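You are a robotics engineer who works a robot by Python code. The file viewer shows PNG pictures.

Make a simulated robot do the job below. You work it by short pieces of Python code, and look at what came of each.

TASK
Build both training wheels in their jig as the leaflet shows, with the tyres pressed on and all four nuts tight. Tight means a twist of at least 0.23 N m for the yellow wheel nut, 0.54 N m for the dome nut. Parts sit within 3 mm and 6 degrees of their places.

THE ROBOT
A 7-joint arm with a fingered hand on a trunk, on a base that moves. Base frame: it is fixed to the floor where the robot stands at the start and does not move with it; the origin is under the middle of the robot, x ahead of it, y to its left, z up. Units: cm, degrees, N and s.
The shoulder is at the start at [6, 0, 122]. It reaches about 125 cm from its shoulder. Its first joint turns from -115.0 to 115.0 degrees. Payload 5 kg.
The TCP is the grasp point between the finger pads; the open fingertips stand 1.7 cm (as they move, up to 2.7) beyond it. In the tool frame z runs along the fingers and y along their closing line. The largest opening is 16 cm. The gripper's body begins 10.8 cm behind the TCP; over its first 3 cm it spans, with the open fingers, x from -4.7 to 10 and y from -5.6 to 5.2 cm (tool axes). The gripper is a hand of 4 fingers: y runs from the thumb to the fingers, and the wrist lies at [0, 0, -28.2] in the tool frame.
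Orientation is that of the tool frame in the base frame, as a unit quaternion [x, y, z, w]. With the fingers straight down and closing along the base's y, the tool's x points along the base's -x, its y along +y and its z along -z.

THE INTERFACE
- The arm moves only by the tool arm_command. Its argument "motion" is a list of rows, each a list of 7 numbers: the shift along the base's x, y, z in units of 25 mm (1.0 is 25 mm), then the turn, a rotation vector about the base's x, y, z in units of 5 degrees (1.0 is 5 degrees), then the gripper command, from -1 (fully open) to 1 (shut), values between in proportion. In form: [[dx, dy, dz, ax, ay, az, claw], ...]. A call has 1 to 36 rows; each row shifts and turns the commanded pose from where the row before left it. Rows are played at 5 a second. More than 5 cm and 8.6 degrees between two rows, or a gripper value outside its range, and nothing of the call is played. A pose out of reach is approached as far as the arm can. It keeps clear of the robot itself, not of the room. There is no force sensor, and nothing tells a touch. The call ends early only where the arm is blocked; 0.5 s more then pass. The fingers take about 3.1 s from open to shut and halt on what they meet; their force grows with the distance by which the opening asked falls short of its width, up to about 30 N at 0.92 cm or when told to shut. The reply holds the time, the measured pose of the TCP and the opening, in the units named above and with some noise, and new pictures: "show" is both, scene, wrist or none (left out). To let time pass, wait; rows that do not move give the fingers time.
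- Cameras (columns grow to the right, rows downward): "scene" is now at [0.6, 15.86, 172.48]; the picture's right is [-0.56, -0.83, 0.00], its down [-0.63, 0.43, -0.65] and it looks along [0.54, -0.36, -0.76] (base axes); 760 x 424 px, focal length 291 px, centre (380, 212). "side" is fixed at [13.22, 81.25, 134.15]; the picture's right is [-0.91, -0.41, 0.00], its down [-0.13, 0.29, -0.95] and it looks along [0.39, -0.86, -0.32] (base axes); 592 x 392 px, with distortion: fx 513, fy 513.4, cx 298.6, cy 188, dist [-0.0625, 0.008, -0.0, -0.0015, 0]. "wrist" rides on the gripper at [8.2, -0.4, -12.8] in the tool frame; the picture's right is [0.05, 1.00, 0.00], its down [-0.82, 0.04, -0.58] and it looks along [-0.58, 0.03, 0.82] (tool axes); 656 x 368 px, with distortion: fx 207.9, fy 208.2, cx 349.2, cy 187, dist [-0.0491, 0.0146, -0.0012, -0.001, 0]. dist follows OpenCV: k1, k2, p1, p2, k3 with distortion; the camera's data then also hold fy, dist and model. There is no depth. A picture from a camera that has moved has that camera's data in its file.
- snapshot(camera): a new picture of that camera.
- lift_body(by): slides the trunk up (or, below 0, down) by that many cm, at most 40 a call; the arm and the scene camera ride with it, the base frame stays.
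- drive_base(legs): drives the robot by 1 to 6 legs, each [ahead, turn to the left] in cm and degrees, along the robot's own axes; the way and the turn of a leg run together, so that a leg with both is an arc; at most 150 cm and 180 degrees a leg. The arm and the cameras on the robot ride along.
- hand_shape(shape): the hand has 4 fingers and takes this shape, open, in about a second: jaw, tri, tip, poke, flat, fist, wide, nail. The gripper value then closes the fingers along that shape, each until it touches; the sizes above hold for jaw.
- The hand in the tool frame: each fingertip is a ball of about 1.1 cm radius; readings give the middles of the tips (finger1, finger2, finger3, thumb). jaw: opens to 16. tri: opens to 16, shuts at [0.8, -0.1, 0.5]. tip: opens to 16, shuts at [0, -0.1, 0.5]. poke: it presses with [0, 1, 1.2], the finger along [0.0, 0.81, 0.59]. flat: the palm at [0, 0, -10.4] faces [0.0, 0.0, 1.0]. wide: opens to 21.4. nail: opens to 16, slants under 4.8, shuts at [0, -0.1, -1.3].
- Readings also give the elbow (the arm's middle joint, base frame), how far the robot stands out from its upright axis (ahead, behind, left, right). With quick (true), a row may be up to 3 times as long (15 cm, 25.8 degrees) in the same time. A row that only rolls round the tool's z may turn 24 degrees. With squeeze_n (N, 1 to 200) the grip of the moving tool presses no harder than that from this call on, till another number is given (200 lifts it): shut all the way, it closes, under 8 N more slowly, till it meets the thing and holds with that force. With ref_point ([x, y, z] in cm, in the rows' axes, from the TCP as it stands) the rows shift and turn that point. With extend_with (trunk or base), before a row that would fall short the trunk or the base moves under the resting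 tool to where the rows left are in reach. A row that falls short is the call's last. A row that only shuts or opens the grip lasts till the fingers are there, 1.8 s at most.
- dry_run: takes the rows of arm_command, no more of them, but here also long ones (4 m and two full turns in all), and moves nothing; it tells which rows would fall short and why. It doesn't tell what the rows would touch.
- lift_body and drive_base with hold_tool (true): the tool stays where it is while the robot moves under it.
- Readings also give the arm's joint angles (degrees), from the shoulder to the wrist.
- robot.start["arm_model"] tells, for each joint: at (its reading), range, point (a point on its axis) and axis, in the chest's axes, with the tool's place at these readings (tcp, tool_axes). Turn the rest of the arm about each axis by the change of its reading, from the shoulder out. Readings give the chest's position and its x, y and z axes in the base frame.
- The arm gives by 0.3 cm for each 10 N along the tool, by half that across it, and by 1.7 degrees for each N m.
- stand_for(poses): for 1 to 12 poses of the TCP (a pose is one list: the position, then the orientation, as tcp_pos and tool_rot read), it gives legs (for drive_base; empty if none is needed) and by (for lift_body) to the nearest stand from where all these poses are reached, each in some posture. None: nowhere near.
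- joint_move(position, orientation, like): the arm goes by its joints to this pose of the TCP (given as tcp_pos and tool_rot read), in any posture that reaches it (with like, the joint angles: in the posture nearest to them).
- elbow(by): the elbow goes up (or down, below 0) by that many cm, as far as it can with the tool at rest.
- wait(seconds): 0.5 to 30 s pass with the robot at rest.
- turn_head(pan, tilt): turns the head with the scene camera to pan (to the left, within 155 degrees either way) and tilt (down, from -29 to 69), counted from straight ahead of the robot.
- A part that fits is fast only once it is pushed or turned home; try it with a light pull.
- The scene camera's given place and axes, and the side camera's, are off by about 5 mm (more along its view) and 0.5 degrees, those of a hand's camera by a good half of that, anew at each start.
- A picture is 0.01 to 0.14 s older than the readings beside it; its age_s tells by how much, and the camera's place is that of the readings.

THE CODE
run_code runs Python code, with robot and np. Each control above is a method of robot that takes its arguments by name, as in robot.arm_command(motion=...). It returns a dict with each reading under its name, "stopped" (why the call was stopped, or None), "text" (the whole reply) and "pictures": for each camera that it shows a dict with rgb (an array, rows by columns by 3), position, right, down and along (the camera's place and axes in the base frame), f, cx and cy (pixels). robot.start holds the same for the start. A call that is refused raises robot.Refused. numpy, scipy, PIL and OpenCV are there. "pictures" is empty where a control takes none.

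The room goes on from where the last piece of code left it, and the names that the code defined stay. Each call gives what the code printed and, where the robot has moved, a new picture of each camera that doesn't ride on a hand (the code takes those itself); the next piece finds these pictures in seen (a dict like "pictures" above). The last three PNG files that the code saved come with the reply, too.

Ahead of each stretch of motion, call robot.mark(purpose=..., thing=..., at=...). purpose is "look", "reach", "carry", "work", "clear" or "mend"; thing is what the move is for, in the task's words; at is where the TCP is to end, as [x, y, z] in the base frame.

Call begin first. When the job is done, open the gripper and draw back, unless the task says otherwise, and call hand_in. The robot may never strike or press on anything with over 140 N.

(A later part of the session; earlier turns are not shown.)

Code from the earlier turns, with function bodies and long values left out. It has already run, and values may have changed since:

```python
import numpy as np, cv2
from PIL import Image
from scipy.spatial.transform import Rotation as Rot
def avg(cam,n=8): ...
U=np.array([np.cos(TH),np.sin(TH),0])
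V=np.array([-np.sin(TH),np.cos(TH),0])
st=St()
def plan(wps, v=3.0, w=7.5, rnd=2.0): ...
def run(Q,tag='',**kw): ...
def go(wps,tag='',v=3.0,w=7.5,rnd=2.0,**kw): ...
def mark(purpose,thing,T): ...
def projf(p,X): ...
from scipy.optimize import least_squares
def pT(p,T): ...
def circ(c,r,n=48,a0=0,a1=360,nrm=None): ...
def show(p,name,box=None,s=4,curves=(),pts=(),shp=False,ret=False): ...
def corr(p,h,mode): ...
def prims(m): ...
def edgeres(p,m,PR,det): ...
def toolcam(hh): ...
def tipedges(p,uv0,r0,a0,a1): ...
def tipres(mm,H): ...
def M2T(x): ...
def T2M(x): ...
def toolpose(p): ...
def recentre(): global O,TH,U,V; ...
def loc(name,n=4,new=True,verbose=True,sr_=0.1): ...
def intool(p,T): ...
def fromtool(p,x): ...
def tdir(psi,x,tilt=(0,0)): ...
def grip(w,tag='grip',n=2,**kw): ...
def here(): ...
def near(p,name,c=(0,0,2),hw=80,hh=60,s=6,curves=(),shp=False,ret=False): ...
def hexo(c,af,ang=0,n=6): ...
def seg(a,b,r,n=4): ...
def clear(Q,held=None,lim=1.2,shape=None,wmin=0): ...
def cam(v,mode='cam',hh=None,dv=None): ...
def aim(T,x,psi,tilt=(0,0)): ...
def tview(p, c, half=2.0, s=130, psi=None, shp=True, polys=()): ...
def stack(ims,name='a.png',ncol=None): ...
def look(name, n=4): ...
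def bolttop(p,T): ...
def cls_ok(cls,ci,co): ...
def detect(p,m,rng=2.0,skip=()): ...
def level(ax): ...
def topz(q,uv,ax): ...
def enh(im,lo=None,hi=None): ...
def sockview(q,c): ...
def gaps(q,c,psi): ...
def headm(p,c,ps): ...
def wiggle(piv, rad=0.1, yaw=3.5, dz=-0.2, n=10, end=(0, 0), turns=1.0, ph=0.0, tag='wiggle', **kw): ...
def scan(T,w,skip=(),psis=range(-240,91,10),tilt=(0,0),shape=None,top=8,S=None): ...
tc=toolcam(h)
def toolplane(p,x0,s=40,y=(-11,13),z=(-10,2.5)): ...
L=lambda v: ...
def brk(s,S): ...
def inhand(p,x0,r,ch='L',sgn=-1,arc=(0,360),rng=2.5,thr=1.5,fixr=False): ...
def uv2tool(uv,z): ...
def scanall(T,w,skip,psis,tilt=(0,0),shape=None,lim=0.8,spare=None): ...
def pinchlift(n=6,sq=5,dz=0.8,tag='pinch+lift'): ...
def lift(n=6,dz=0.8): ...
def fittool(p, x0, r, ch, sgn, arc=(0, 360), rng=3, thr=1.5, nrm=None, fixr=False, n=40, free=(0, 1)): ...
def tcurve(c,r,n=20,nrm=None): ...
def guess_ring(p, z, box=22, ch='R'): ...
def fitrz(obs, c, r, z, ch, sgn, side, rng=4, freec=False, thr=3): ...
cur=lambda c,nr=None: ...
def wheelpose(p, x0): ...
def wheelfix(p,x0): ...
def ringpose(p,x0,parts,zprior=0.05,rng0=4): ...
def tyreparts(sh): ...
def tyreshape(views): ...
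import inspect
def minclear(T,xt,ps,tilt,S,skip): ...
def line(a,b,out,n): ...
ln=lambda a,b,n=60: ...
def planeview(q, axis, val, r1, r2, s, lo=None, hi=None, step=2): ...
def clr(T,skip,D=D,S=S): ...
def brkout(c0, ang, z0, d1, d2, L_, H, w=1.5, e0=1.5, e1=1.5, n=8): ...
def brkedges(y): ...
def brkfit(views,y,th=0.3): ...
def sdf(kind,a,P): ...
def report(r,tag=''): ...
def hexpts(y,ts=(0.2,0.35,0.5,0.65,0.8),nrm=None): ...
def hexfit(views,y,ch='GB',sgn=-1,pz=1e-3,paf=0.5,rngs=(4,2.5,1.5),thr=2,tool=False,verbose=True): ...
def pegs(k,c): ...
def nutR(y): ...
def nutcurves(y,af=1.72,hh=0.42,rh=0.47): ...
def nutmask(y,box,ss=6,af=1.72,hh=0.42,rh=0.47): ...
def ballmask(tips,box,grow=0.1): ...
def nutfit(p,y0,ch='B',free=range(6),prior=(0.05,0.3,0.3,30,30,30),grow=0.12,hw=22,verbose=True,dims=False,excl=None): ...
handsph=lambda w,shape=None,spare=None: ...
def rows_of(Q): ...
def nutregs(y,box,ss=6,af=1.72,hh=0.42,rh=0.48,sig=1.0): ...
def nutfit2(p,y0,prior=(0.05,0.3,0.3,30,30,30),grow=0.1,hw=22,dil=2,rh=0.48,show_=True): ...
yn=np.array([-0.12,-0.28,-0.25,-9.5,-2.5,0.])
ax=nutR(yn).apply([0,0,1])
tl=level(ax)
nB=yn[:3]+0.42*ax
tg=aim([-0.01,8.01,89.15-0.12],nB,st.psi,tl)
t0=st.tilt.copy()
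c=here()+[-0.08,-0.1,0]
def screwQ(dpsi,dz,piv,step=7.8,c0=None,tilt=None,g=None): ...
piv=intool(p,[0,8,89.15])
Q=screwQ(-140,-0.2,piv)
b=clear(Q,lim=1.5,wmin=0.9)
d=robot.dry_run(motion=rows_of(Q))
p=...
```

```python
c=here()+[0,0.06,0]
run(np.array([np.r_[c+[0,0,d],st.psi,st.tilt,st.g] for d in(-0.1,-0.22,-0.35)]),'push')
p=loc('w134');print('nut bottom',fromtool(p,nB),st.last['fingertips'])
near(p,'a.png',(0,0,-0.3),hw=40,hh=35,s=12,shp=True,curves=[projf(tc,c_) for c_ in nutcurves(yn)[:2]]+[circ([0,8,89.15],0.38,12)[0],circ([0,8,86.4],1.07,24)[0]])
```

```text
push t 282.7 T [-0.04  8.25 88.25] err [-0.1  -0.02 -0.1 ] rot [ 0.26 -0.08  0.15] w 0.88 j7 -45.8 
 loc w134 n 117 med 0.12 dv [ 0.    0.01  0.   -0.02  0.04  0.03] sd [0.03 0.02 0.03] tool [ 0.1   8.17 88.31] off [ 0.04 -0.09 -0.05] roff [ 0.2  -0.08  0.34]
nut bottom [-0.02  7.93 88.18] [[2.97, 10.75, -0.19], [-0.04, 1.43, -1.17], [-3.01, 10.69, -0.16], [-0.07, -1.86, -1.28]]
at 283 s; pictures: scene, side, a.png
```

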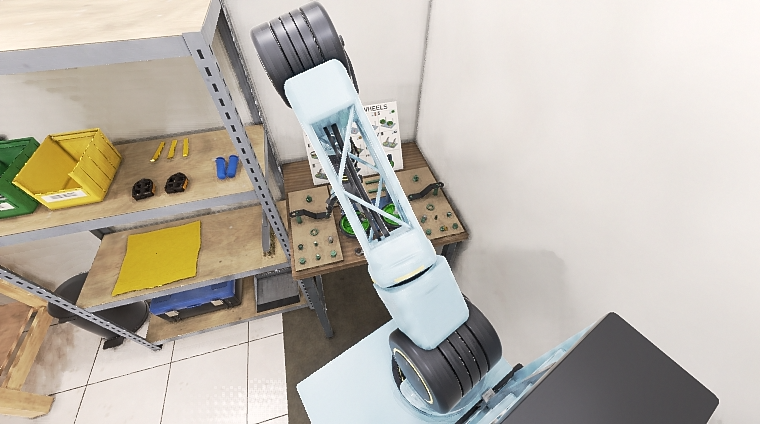

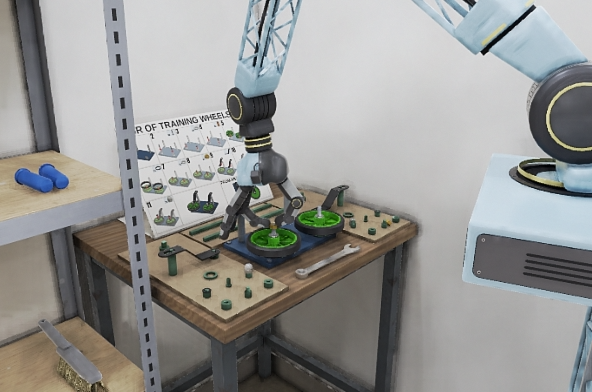

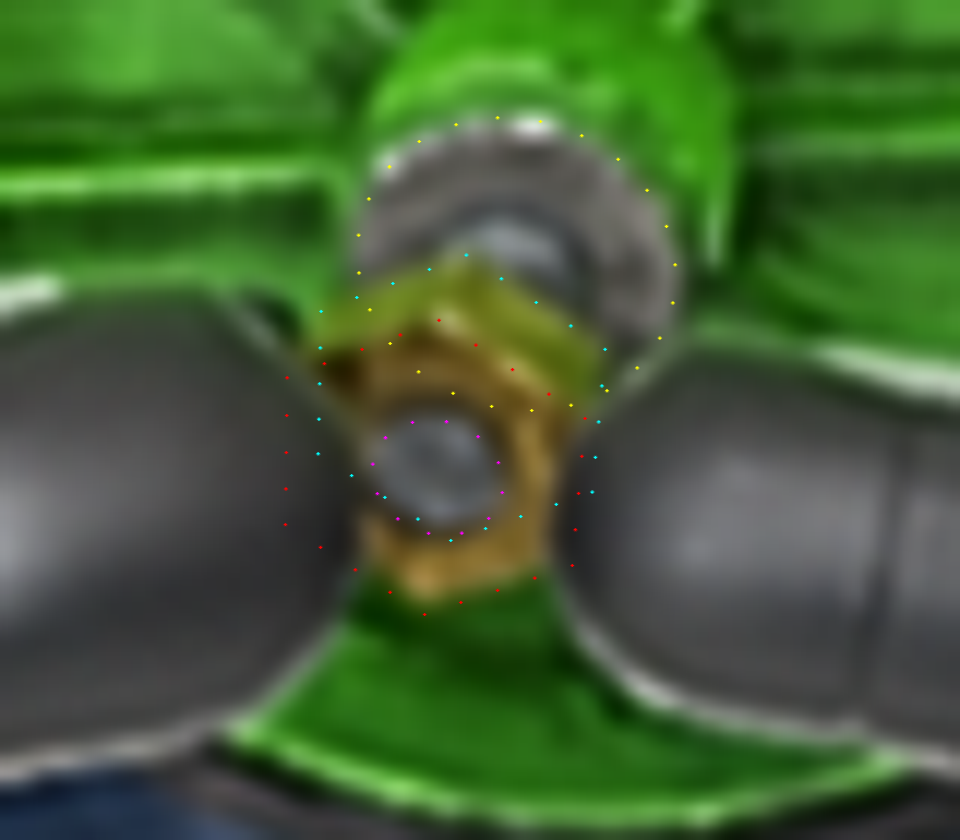

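```python
c=here()
mark('clear','left yellow nut',c+[0,0,1.4])
grip(3.2,n=2)
go([(c+[0,0,1.4],st.psi+8,None,(0,0))],'up',v=0.8)
p=loc('w135')
near(p,'a.png',(0,0,2),hw=40,hh=35,s=12,shp=True,curves=[circ([0,8,89.15],0.38,12)[0],circ([0,8,86.4],1.07,24)[0]])
s=avg('side',8);show(s,'b.png',(250,205,300,255),s=16,shp=True)
```

```text
grip t 284.4 T [-0.02  8.24 88.23] err [-0.08 -0.02 -0.12] rot [ 0.26 -0.08  0.15] w 3.15 j7 -45.8 
  tips [-0.1, 2.62, -1.2] [0.03, -2.88, -1.4]
up t 285.3 T [ 0.07  8.31 89.66] err [ 0.02  0.04 -0.09] rot [0.   0.   0.11] w 3.14 j7 -56.8 
 loc w135 n 222 med 0.12 dv [-0.07 -0.01 -0.08 -0.03 -0.04  0.04] sd [0.02 0.02 0.02] tool [ 0.23  8.18 89.71] off [ 0.17 -0.08 -0.04] roff [0.13 0.05 0.19]
at 285 s; pictures: scene, side, a.png, b.png
```

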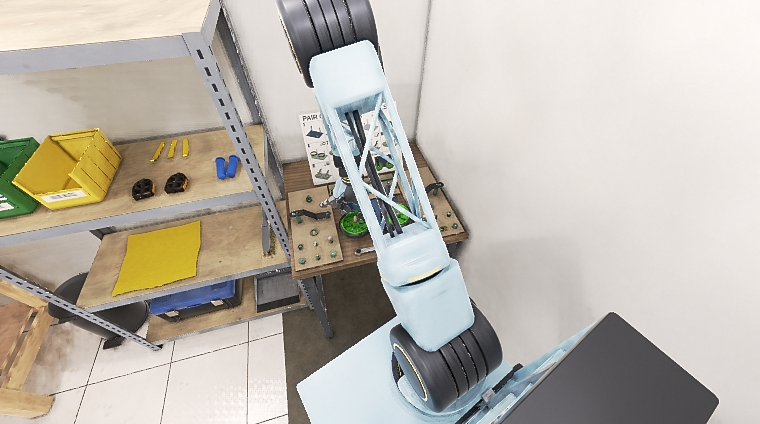

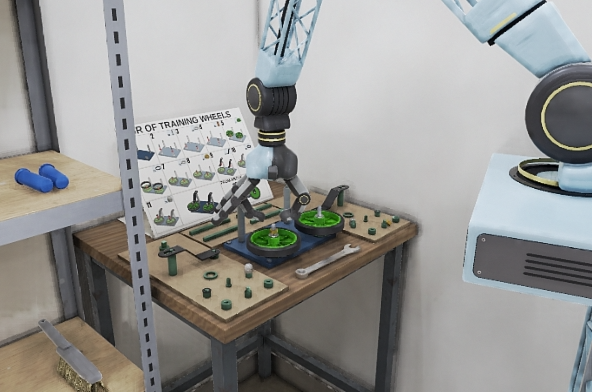

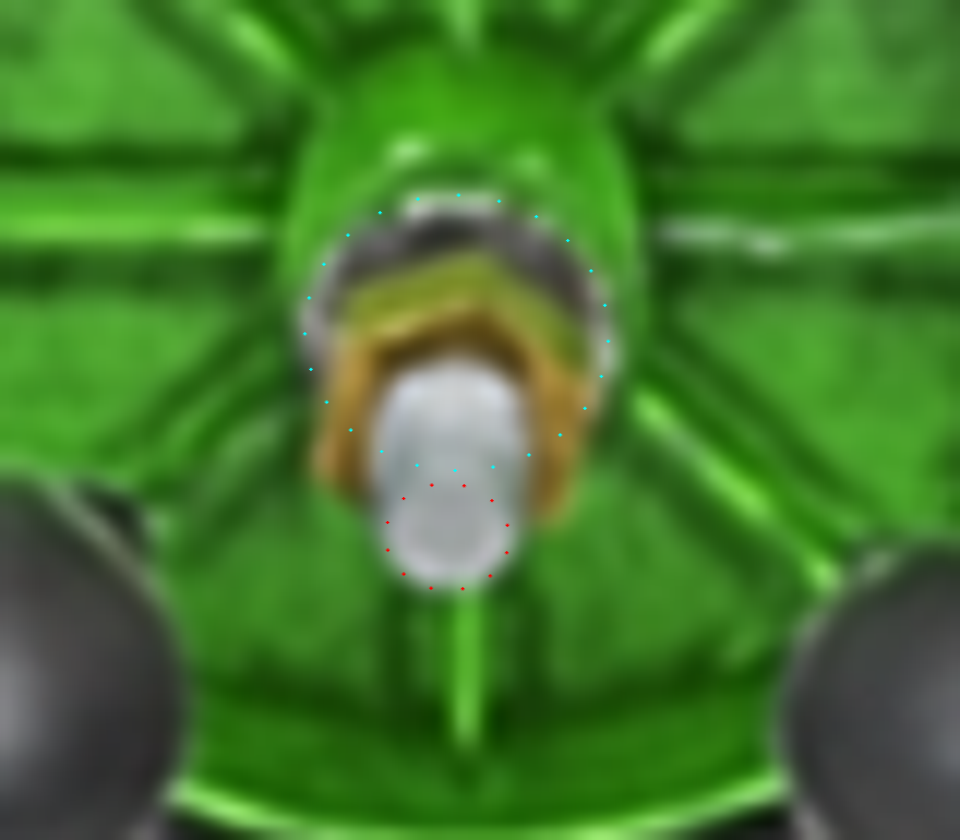

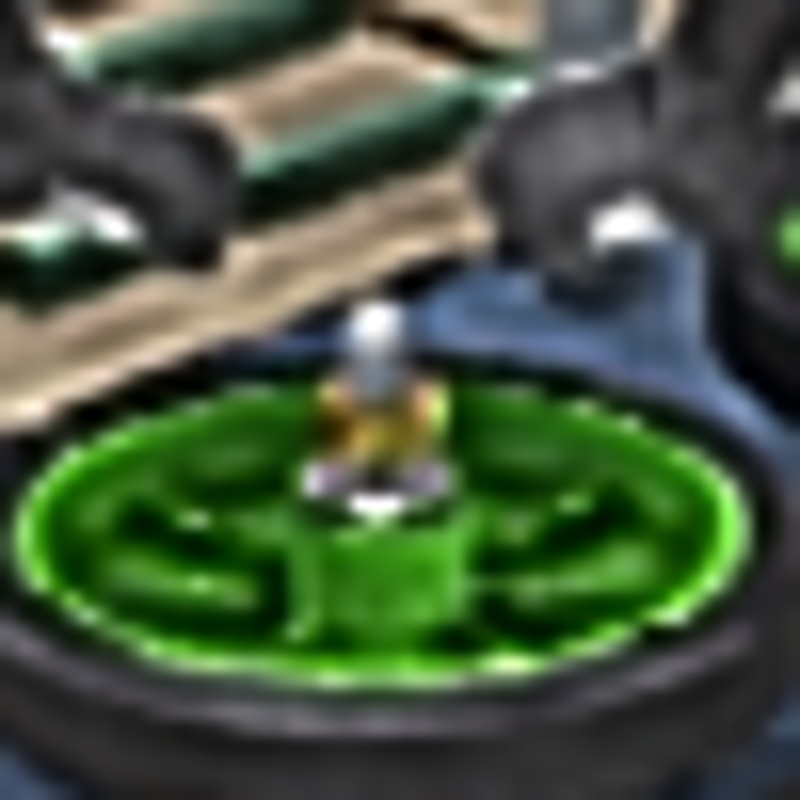

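```python
def onbolt(p,c,z0,a0,ch='RB',hw=20,H=0.8,af=1.70,tips=True,show_=True,freec=True,name='a.png'):
    # nut on its bolt: fits top height, corner angle (deg, table frame) and the lateral shift along the picture's width
    uv=pT(p,np.array([c[0],c[1],z0]))[0].round().astype(int);box=np.array([uv[0]-hw,uv[1]-hw,uv[0]+hw,uv[1]+hw]);I=np.asarray(p['rgb'],np.float32)[box[1]:box[3],box[0]:box[2]];ss=6
    rt=np.array([p['right']@U,p['right']@V,0]);rt/=np.linalg.norm(rt)
    def regs(y):
        C=np.array([c[0],c[1],0])+rt*y[2];f=lambda P:np.round((((pT(p,P+C)-box[:2])+.5)*ss-.5)*16).astype(np.int32)
        def fill(P):
            a=np.zeros((2*hw*ss,)*2,np.uint8);cv2.fillConvexPoly(a,cv2.convexHull(f(P)),255,cv2.LINE_AA,4);return a.astype(np.float32)/255
        bolt=fill(np.vstack([circ([0,0,y[0]],.49,20)[0],circ([0,0,89.03],.49,20)[0],circ([0,0,89.15],.38,20)[0]]));tp=fill(hexo([0,0,y[0]],af,y[1],1))
        sil=fill(np.vstack([hexo([0,0,y[0]-d],af,y[1],1) for d in(0,H)]));wa=fill(circ([0,0,86.4],1.07,24)[0])
        M=[tp*(1-bolt),(sil-tp).clip(0)*(1-bolt),bolt,wa*(1-sil)*(1-bolt),(1-wa)*(1-sil)*(1-bolt)]
        return np.stack([cv2.resize(cv2.GaussianBlur(m,(0,0),1.0*ss),(2*hw,2*hw),interpolation=cv2.INTER_AREA) for m in M],-1)
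    J=np.stack([I[...,0]-I[...,2],I[...,1]-I[...,0]],-1)
    M=regs([z0,a0,0]);ok=cv2.dilate(((M[...,0]+M[...,1])>0.4).astype(np.uint8),np.ones((7,7)))>0
    if tips and p['read']['width']<2.4: ok&=~ballmask(p['read']['fingertips'],box,0.05)
    def f(y):
        A=regs(y)[ok];co=np.linalg.lstsq(A,J[ok],rcond=None)[0];return np.r_[((A@co-J[ok])/12).ravel(),y[2]/0.1]
    best=None;sc=np.array([.03,1.5,.02])
    a1=min(np.arange(0,60,10),key=lambda a:(f([z0,a,0])**2).sum())
    so=least_squares(f,[z0,a1,0],lambda z:np.stack([(f(z+d)-f(z-d))/(2*d.sum()) for d in np.diag(sc)],1),x_scale=sc,loss='soft_l1');y=so.x
    print('  nut top %.2f ang %.1f shift %.2f cost %.0f'%(y[0],y[1]%60,y[2],so.cost))
    C=np.array([c[0],c[1],0])+rt*y[2]
    im=show(p,'',box+[-8,-8,8,8],s=14,shp=True,ret=True,curves=[hexo(C+[0,0,y[0]],af,y[1],3),hexo(C+[0,0,y[0]-H],af,y[1],3),circ(C+[0,0,89.15],.38,10)[0],circ(C+[0,0,86.4],1.07,18)[0]])
    if show_: Image.fromarray(im).save(name)
    return y,im
yb,_=onbolt(p,(0,8),87.7,0)
```

```text
nut top 87.73 ang 2.8 shift -0.00 cost 178
Traceback (most recent call last):
  File "code177", line 26, in <module>
    yb,_=onbolt(p,(0,8),87.7,0)
         ~~~~~~^^^^^^^^^^^^^^^^
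  File "code177", line 23, in onbolt
    im=show(p,'',box+[-8,-8,8,8],s=14,shp=True,ret=True,curves=[hexo(C+[0,0,y[0]],af,y[1],3),hexo(C+[0,0,y[0]-H],af,y[1],3),circ(C+[0,0,89.15],.38,10)[0],circ(C+[0,0,86.4],1.07,18)[0]])
  File "code11", line 31, in show
    box=box or (0,0,rgb.shape[1],rgb.shape[0]);box=[int(b) for b in box]
        ^^^^^^^^^^^^^^^^^^^^^^^^^^^^^^^^^^^^^^
ValueError: The truth value of an array with more than one element is ambiguous. Use a.any() or a.all()
at 285 s; pictures: none, as the robot has not moved
```

```python
src=inspect.getsource(onbolt).replace("box+[-8,-8,8,8]","tuple(box+[-8,-8,8,8])");exec(src)
ps=62.8;st.off=np.array([0.05,0.0,-0.06]);xt=np.array([0,-0.12,0.5]);tg=aim([0,8,87.4],xt,ps)
mark('reach','left yellow nut',tg)
r=robot.hand_shape(shape='jaw');st.shape='jaw';st.g=-1;report(r,'shape')
Q=plan([(tg+[0,0,1.3],ps-12,3.2),(tg,ps)]);b=clear(Q,lim=1.5);d=robot.dry_run(motion=rows_of(Q));print(d['text'][:200],len(Q))
run(Q,'reach');p=loc('w136');print(st.last['fingertips'],st.last['joint angles'],st.last['text'].split('\n')[7])
print(intool(p,[0,8,87.4]))
yb,_=onbolt(p,(0,8),87.7,0)
for rows,kw in(([[0,0,-0.004,0,0,-4.6,1]]*3,{}),([[0.02,0,0,0,0,-4.6,1]]*3,{}),([[0,0,0,0,0,-4.6,1]]*3,{})):
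    try: print(robot.dry_run(motion=rows,**kw)['text'][:60])
    except Exception as e: print('refused',e)
```

```text
shape t 286.2 T [ 0.09  8.3  89.65] err [ 0.03  0.04 -0.1 ] rot [0.   0.   0.01] w 15.97 j7 -56.7 
  clear: {'boltL': (0.97, '98%', [0.0, -3.0, 0.0]), 'whlL': (0.49, '98%', [0.0, -3.0, 0.0])}
every row is in reach
fingertips at the last pose, as now bent (base frame): [[53.5, -10.0, 87.0], [55.6, -7.9, 87.2], [57.7, -5.7, 87.3], [68.1, -20.7, 87.3]] 17
reach t 290.1 T [-0.16  8.22 87.81] err [-0.    0.16 -0.15] rot [0.17 0.15 0.13] w 3.13 j7 -133.2 
 loc w136 n 71 med 0.09 dv [-0.03  0.05 -0.02  0.05  0.04  0.01] sd [0.04 0.06 0.06] tool [-0.15  8.14 87.82] off [ 0.01  0.09 -0.14] roff [0.21 0.19 0.13]
[[2.98, 2.7, 0.6], [-0.04, 2.74, 0.63], [-2.99, 2.68, 0.76], [-0.02, -2.89, 0.43]] [23.5, 41.5, 11.0, 116.3, -17.7, 23.9, -133.2] elbow: [39.89, -13.78, 156.25]
[ 0.06 -0.2   0.42]
  nut top 87.89 ang 5.0 shift 0.06 cost 201
every row is in reach
fingertips at the last pose, as now be
every row is in reach
fingertips at the last pose, as now be
every row is in reach
fingertips at the last pose, as now be
at 290 s; pictures: scene, side, a.png
```

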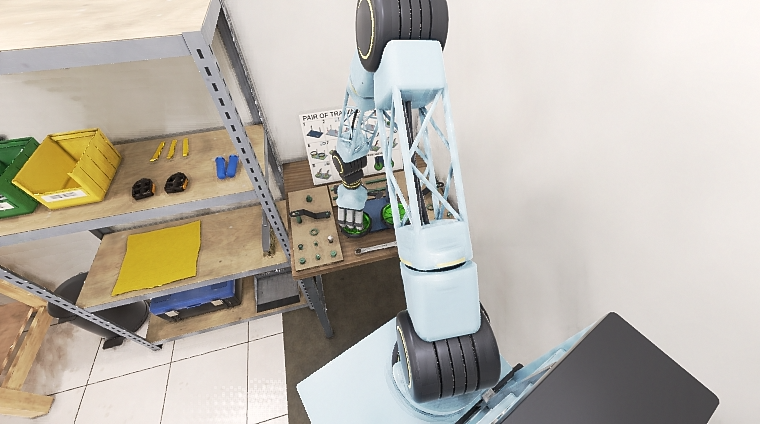

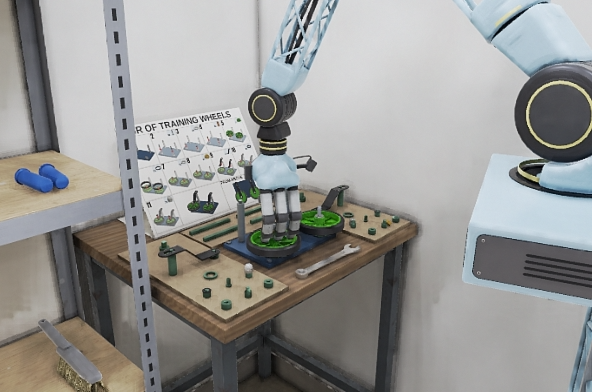

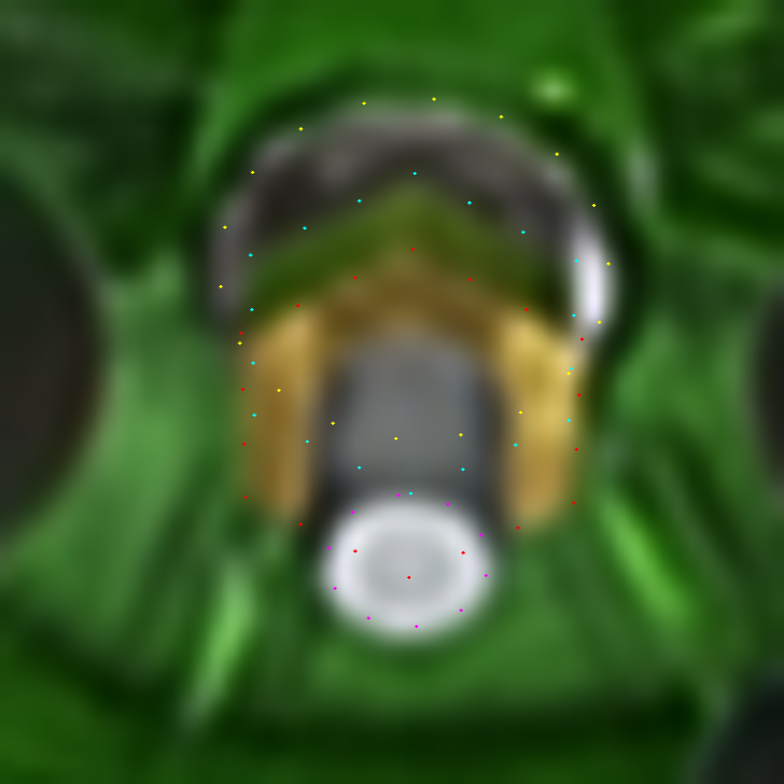

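```python
def roll(dpsi,dz=0,piv=(0,-0.12,0.5),step=21,g=None,c0=None,tag='screw',pre=0):
    n=int(np.ceil(abs(dpsi)/step))+1;sp=np.ones(n);sp[0]=sp[-1]=0.5;t=np.cumsum(sp)/sp.sum();c1=here()+tdir(st.psi,piv,st.tilt);c0=c1 if c0 is None else np.array(c0);g=st.g if g is None else g
    Q=[np.r_[c1+(c0-c1)*min(1,3*a)+[0,0,dz*a+pre*min(1,6*a)]-tdir(st.psi+dpsi*a,piv,st.tilt),st.psi+dpsi*a,st.tilt,g] for a in t]
    return np.array(Q)
mark('work','left yellow nut',here())
r=grip(0,n=2,squeeze_n=15);print(r['fingertips'])
Q=roll(-300,-0.14,pre=-0.1);clear(Q,lim=1.5,wmin=1.6)
try: run(Q,'screw')
except robot.Refused as e: print('refused',e)
p=loc('w137');print(st.last['fingertips'],st.last['joint angles'],st.psi)
print(intool(p,[0,8,87.4]))
yb,_=onbolt(p,(0,8),87.7,0)
```

```text
grip t 291.6 T [-0.16  8.22 87.83] err [-0.    0.16 -0.13] rot [0.09 0.07 0.02] w 0.86 j7 -133.2 
  tips [-0.01, 1.82, 0.57] [-0.01, -2.15, 0.4]
[[3.03, 0.79, 0.57], [-0.01, 1.82, 0.57], [-2.99, 0.63, 0.71], [-0.01, -2.15, 0.4]]
  clear: {'boltL': (0.17, '98%', [0.0, -2.0, 0.0]), 'whlL': (0.25, '92%', [0.0, -2.0, 0.0])}
screw t 295.3 T [-0.22  7.98 87.82] err [-0.07  0.04  0.1 ] rot [-0.25 -0.03 -0.31] w 0.03 j7 96.8 
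  ELBOW [-24.47  31.71 147.68]
  settled after 2
 loc w137 n 102 med 0.13 dv [-0.02  0.   -0.04  0.03  0.01 -0.02] sd [0.02 0.02 0.02] tool [-0.16  7.76 87.91] off [-0.01 -0.17  0.19] roff [-0.26 -0.09 -0.19]
[[2.97, 0.0, 0.31], [-0.01, 2.18, 0.93], [-3.0, -0.24, 0.23], [-0.02, -0.76, -0.02]] [-25.8, 56.4, -51.6, 116.3, 67.7, 44.6, 96.8] -237.2
[-0.11 -0.27  0.51]
  nut top 87.60 ang 38.8 shift 0.15 cost 36
at 296 s; pictures: scene, side, a.png
```

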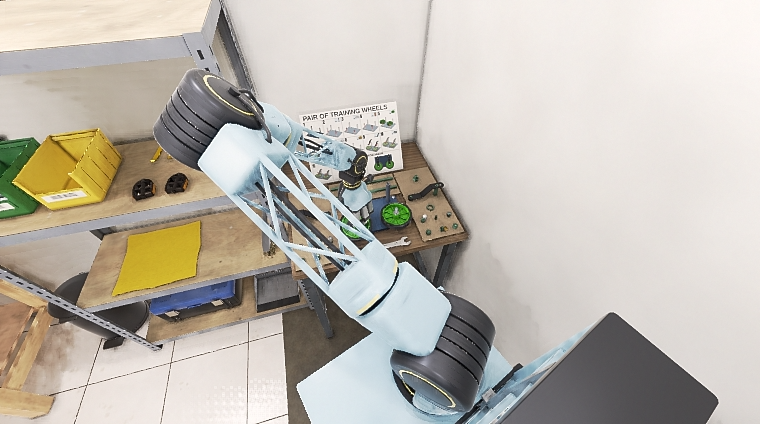

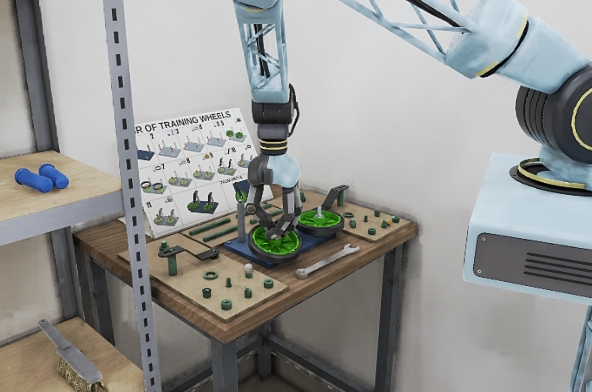

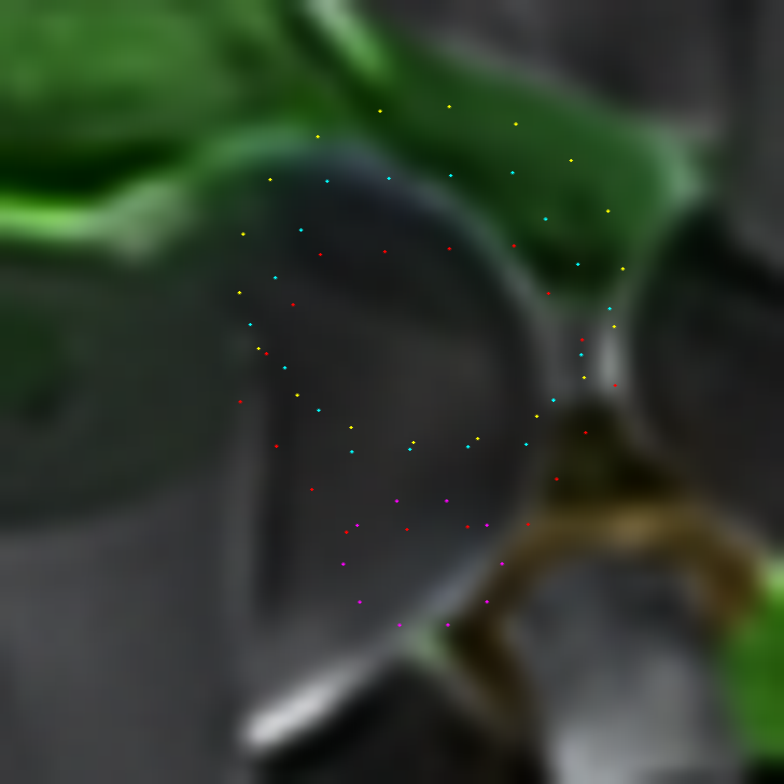

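```python
show(dict(p,rgb=255*(np.clip(p['rgb'],0,255)/255)**0.7),'a.png',(200,30,520,300),s=4,curves=[circ([0,8,85.84],5.2,40)[0],circ([0,8,89.15],.38,10)[0]])
s=avg('side',8);show(s,'b.png',(230,180,330,280),s=10,shp=True)
print(st.last['text'])
```

```text
t: 295.3
tcp_pos: [61.81, -14.38, 87.82]
tool_rot: [0.788, -0.616, 0.001, 0.002]
width: 0.03
shape: jaw
fingertips: [[2.97, 0.0, 0.31], [-0.01, 2.18, 0.93], [-3.0, -0.24, 0.23], [-0.02, -0.76, -0.02]]
joint angles: [-25.8, 56.4, -51.6, 116.3, 67.7, 44.6, 96.8]
elbow: [46.35, 15.83, 147.68]
joints allow a turn about the tool's z of: [80.0, -360.0]
trunk travel left (down, up): [-57.5, 41.5]
robot x, y, heading: [0.01, 0.05, 0.0]
stands out: [69.1, 31.0, 35.0, 35.0]
chest position: [-0.12, -0.03, 122.19]
chest axes: [[1.0, 0.0001, 0.0005], [-0.0001, 1.0, -0.0003], [-0.0005, 0.0003, 1.0]]
head pan, tilt: [-34.1, 49.6]
at 296 s; pictures: a.png, b.png
```

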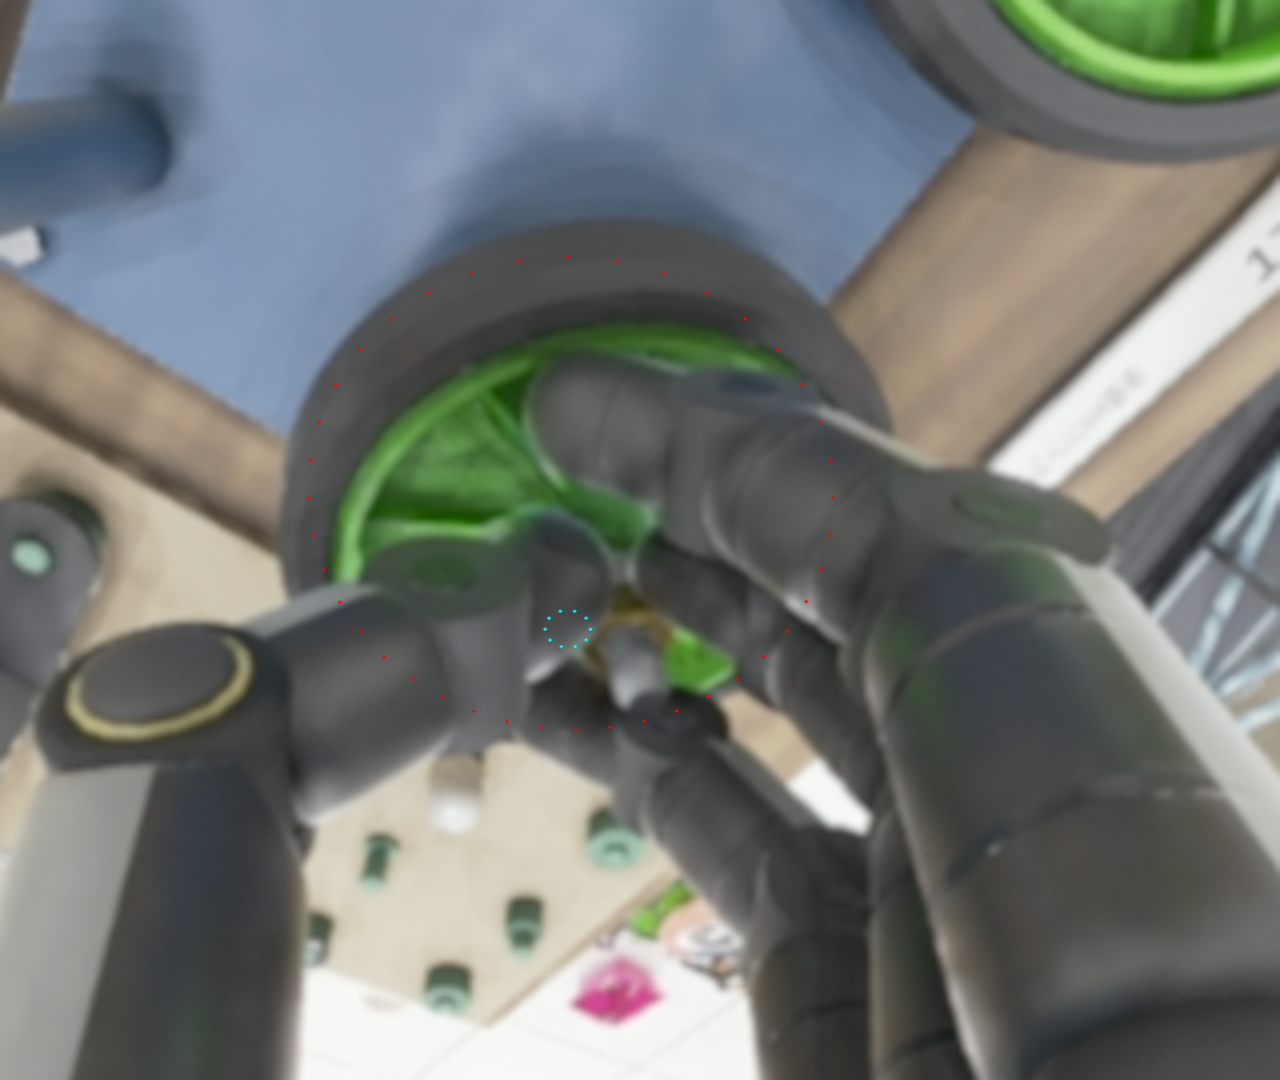

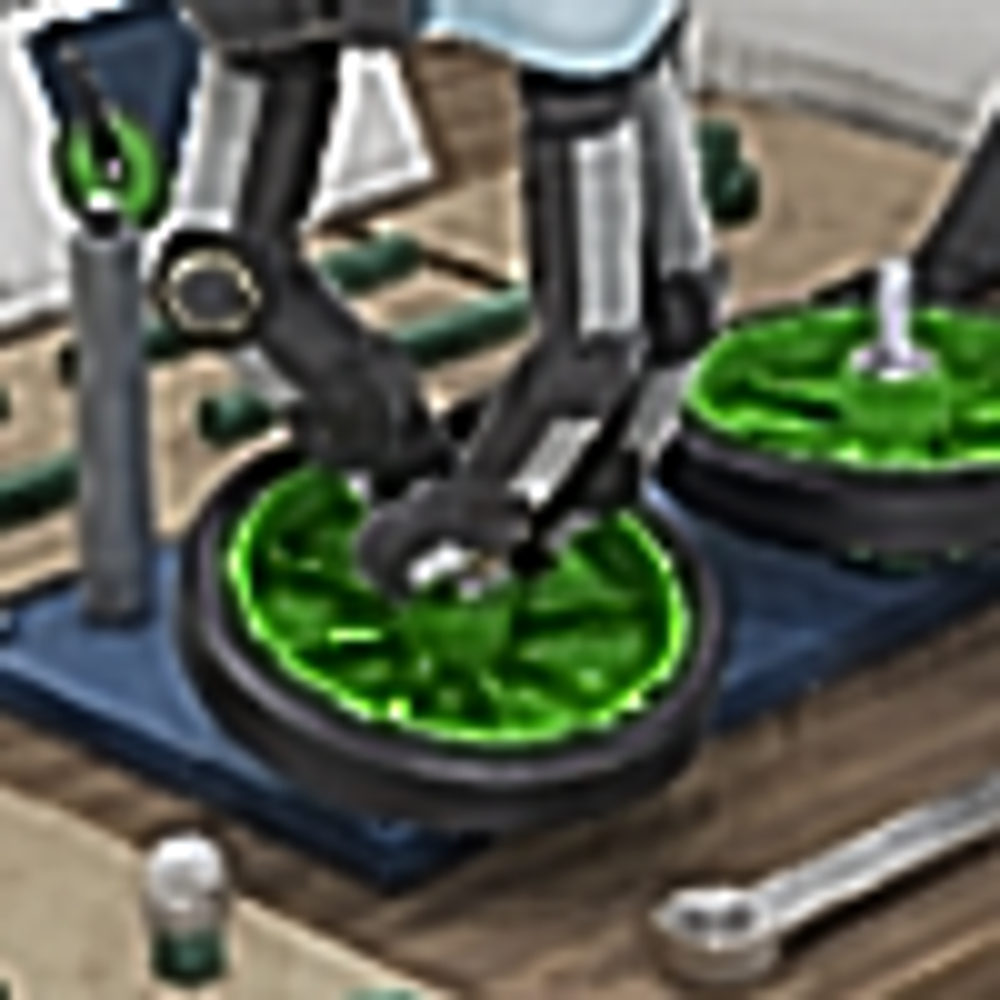

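```python
def stackpts(y,r,h,arc=(0,360),n=40):
    # y: socket-level axis point (u,v,z of the rim's centre) and lean (about u, v)
    R=Rot.from_rotvec([y[3],y[4],0],degrees=True);P,E=circ([0,0,h],r,n,*arc);return R.apply(P)+y[:3],R.apply(E)
# hand-picked points in the enlarged wrist picture
f4=lambda P:np.array(P,float)/4+[200,30]-0.375
rim=f4([(333,570),(341,510),(375,443),(440,385),(520,345),(600,325),(680,326),(750,345)])
tyre=f4([(281,540),(290,450),(330,365),(400,295),(490,245),(590,220),(690,228),(780,270),(850,335),(885,400)])
def dist2(Cv,pts): 
    return np.array([np.linalg.norm(Cv-q,axis=1).min() for q in pts])
def res(y):
    return np.r_[dist2(pT(p,stackpts(y,5.25,-0.1,n=1440)[0]),rim),dist2(pT(p,stackpts(y,6.3,-1.95,n=1440)[0]),tyre),(np.linalg.norm(y[:3]-[0,8,82.8])-3.1)/0.3]
so=least_squares(res,[-0.8,8.3,85.7,-5,-15],diff_step=1e-3,x_scale=[.1,.1,.1,1,1]);y=so.x;print(y,so.fun.round(1))
ax=Rot.from_rotvec([y[3],y[4],0],degrees=True).apply([0,0,1]);print('axis',ax,np.degrees(np.arccos(ax[2])),'head',y[:3]-ax*3.05,'nut',y[:3]+ax*1.5,intool(p,y[:3]+ax*1.5),'tip',intool(p,y[:3]+ax*3.3))
show(dict(p,rgb=255*(np.clip(p['rgb'],0,255)/255)**0.7),'a.png',(240,60,460,250),s=5,curves=[stackpts(y,5.25,-0.1)[0],stackpts(y,6.3,-1.95)[0],stackpts(y,0.5,1.9,n=12)[0],stackpts(y,0.98,1.9,n=12)[0],stackpts(y,0.38,3.3,n=12)[0]])
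print(stackpts(y,6.3,-2.1)[0][:,2].min())
```

```text
[ -1.09   8.11  86.92   0.03 -10.14] [0.2 0.4 0.8 0.  0.3 0.1 0.3 0.5 1.8 0.3 0.3 1.1 0.9 0.  0.1 0.6 0.2 1.6 3.9]
axis [-0.18 -0.    0.98] 10.138802317601483 head [-0.56  8.11 83.92] nut [-1.36  8.11 88.4 ] [-0.93  0.82 -0.49] tip [-1.09  1.09 -2.26]
83.74333597743207
at 296 s; pictures: a.png
```

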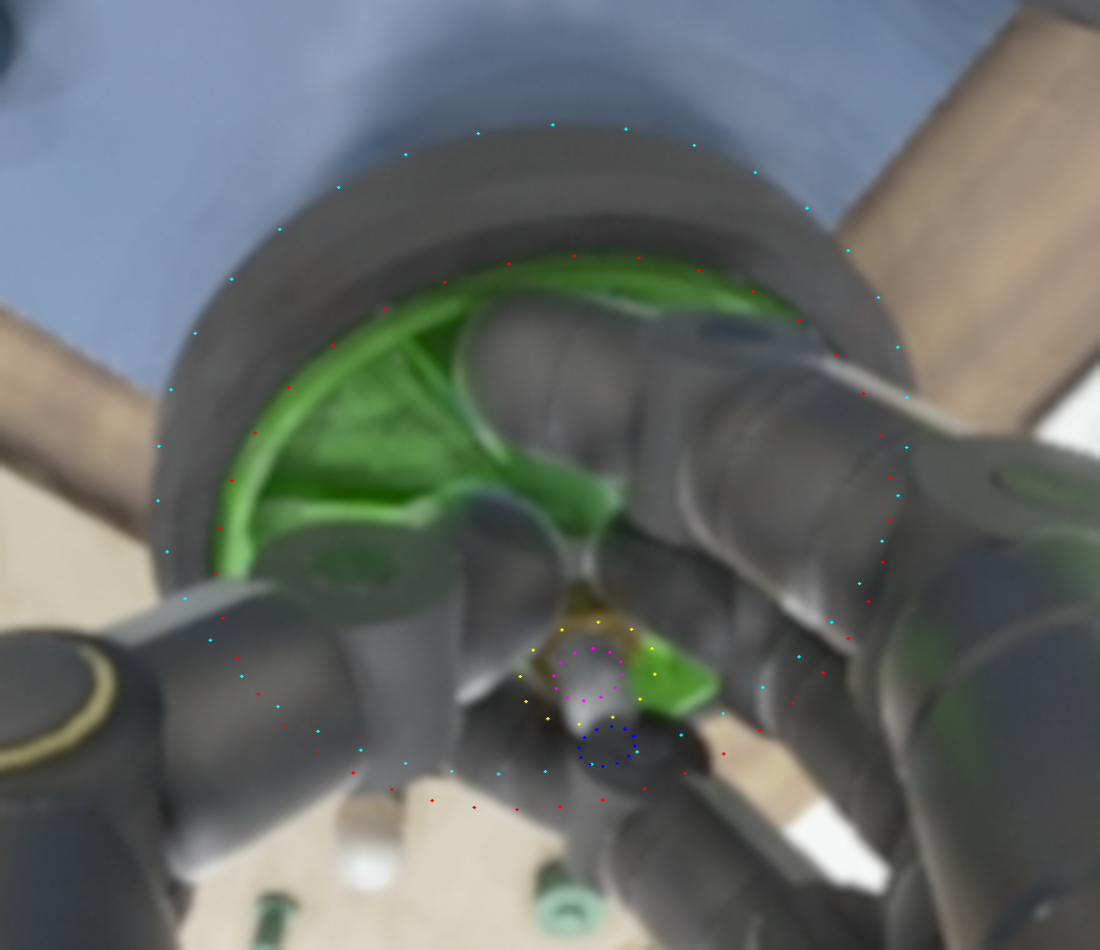

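```python
f10=lambda P:np.array(P,float)/10+[230,180]-0.45
o1=f10([(893,268)])[0]-pT(s,np.array([0,-8,89.1]))[0];o2=f10([(105,225)])[0]-pT(s,np.array([11.19,8,91.3]))[0];print(o1,o2)
so_=(o1+o2)/2
srim=f10([(230,560),(250,620),(320,685),(420,728),(530,744),(620,722),(680,665),(686,600),(640,525),(255,495)])
styre=f10([(178,610),(215,705),(300,770),(400,812),(500,826),(620,800),(700,735)])
def res(y):
    return np.r_[dist2(pT(p,stackpts(y,5.25,-0.1,n=1440)[0]),rim)*0.5,dist2(pT(p,stackpts(y,6.3,-1.95,n=1440)[0]),tyre)*0.3,dist2(pT(s,stackpts(y,5.22,-0.05,n=720)[0])+so_,srim)*2,dist2(pT(s,stackpts(y,6.3,-1.95,n=720)[0])+so_,styre)]
so=least_squares(res,[-0.8,8.3,85.9,-5,-15],diff_step=1e-3,x_scale=[.1,.1,.1,1,1]);y=so.x;print(y,so.fun.round(1))
ax=Rot.from_rotvec([y[3],y[4],0],degrees=True).apply([0,0,1]);print('axis',ax,np.degrees(np.arccos(ax[2])),'head top',y[:3]-ax*2.75,'head bottom',y[:3]-ax*3.35,'nut',y[:3]+ax*1.5,intool(p,y[:3]+ax*1.5),'tip',intool(p,y[:3]+ax*3.3))
cv=[stackpts(y,5.25,-0.1)[0],stackpts(y,6.3,-1.95)[0],stackpts(y,0.5,1.9,n=12)[0],stackpts(y,0.98,1.9,n=12)[0],stackpts(y,0.38,3.3,n=12)[0]]
stack([show(dict(p,rgb=255*(np.clip(p['rgb'],0,255)/255)**0.7),'',(240,60,460,250),s=4,curves=cv,ret=True),show(s,'',(240,205,310,275),s=11,shp=True,curves=[pT(s,c_)+so_ for c_ in cv[:2]],ret=True)],'a.png')
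print(stackpts(y,6.3,-2.1)[0][:,2].min())
```

```text
[-2.89  1.  ] [-2.73 -0.81]
[ -0.99   8.19  86.01  -2.66 -17.88] [0.4 0.6 0.9 0.5 0.3 0.2 0.1 0.  0.3 0.5 0.8 0.9 0.8 0.6 0.5 0.4 0.7 2.1 0.8 0.5 0.1 0.2 1.3 1.4 0.8 0.1 0.2 0.7 0.3 0.9 1.4 1.2 1.  1.3 0.8]
axis [-0.31  0.05  0.95] 18.077319227660848 head top [-0.15  8.07 83.4 ] head bottom [ 0.03  8.04 82.83] nut [-1.45  8.26 87.44] [-1.12  0.82  0.47] tip [-1.48  1.24 -1.24]
82.05979174331733
at 296 s; pictures: a.png
```

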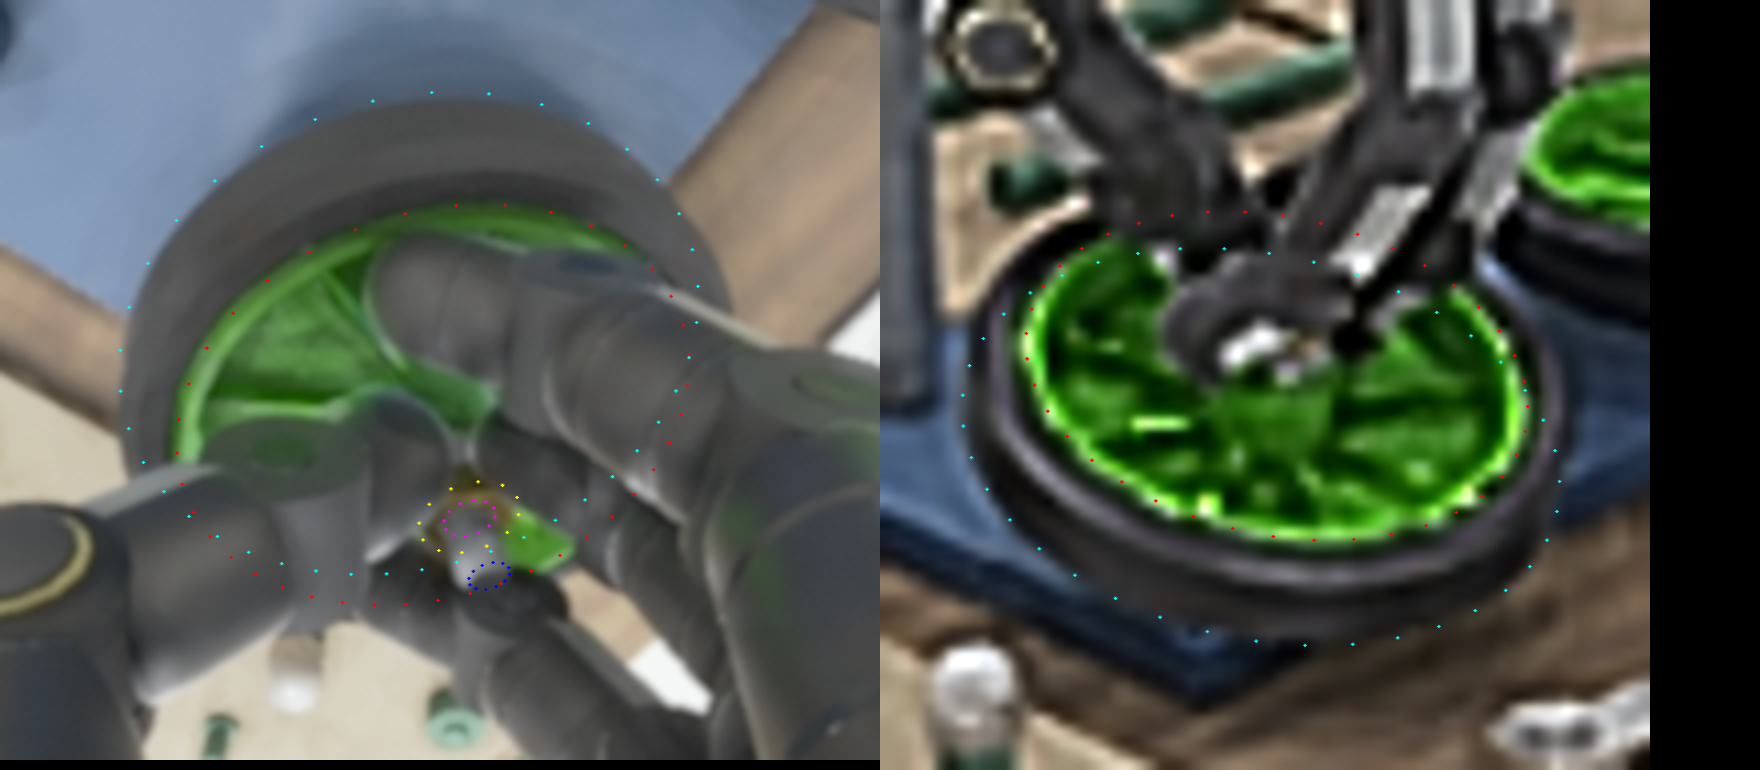

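```python
c=here();dv_=np.array([1.45,-0.22,-0.05])
mark('mend','left bolt and wheel',c+dv_)
run(np.array([np.r_[c+dv_*t,st.psi,st.tilt,st.g] for t in(0.08,0.22,0.4,0.58,0.76,0.9,1.0)]),'upright')
p=loc('w138');print(st.last['fingertips'],intool(p,[0,8,87.4]))
s=avg('side',8);y0=np.array([0,8,85.84,0,0])
cv=[stackpts(y0,5.25,-0.1)[0],stackpts(y0,6.3,-1.95)[0],stackpts(y0,0.5,1.9,n=12)[0],stackpts(y0,0.98,1.9,n=12)[0],stackpts(y0,0.38,3.3,n=12)[0]]
stack([show(dict(p,rgb=255*(np.clip(p['rgb'],0,255)/255)**0.7),'',(240,60,460,250),s=4,curves=cv,ret=True),show(s,'',(240,205,310,275),s=11,shp=True,curves=[pT(s,c_)+so_ for c_ in cv[:2]],ret=True)],'a.png')
```

```text
upright t 297.2 T [ 1.07  7.69 87.83] err [-0.23 -0.02  0.16] rot [-0.32  0.48 -0.06] w 0.01 j7 97.8 
  ELBOW [-23.78  31.35 146.53]
 loc w138 n 102 med 0.21 dv [-0.1  -0.04 -0.07  0.01  0.05  0.02] sd [0.02 0.02 0.02] tool [ 1.05  7.5  87.76] off [-0.25 -0.21  0.09] roff [-0.29  0.5  -0.08]
[[2.97, -0.11, 0.42], [0.03, 1.76, 0.85], [-3.0, -0.8, 0.15], [0.01, -0.59, 0.1]] [-0.98  0.61  0.36]
at 297 s; pictures: scene, side, a.png
```

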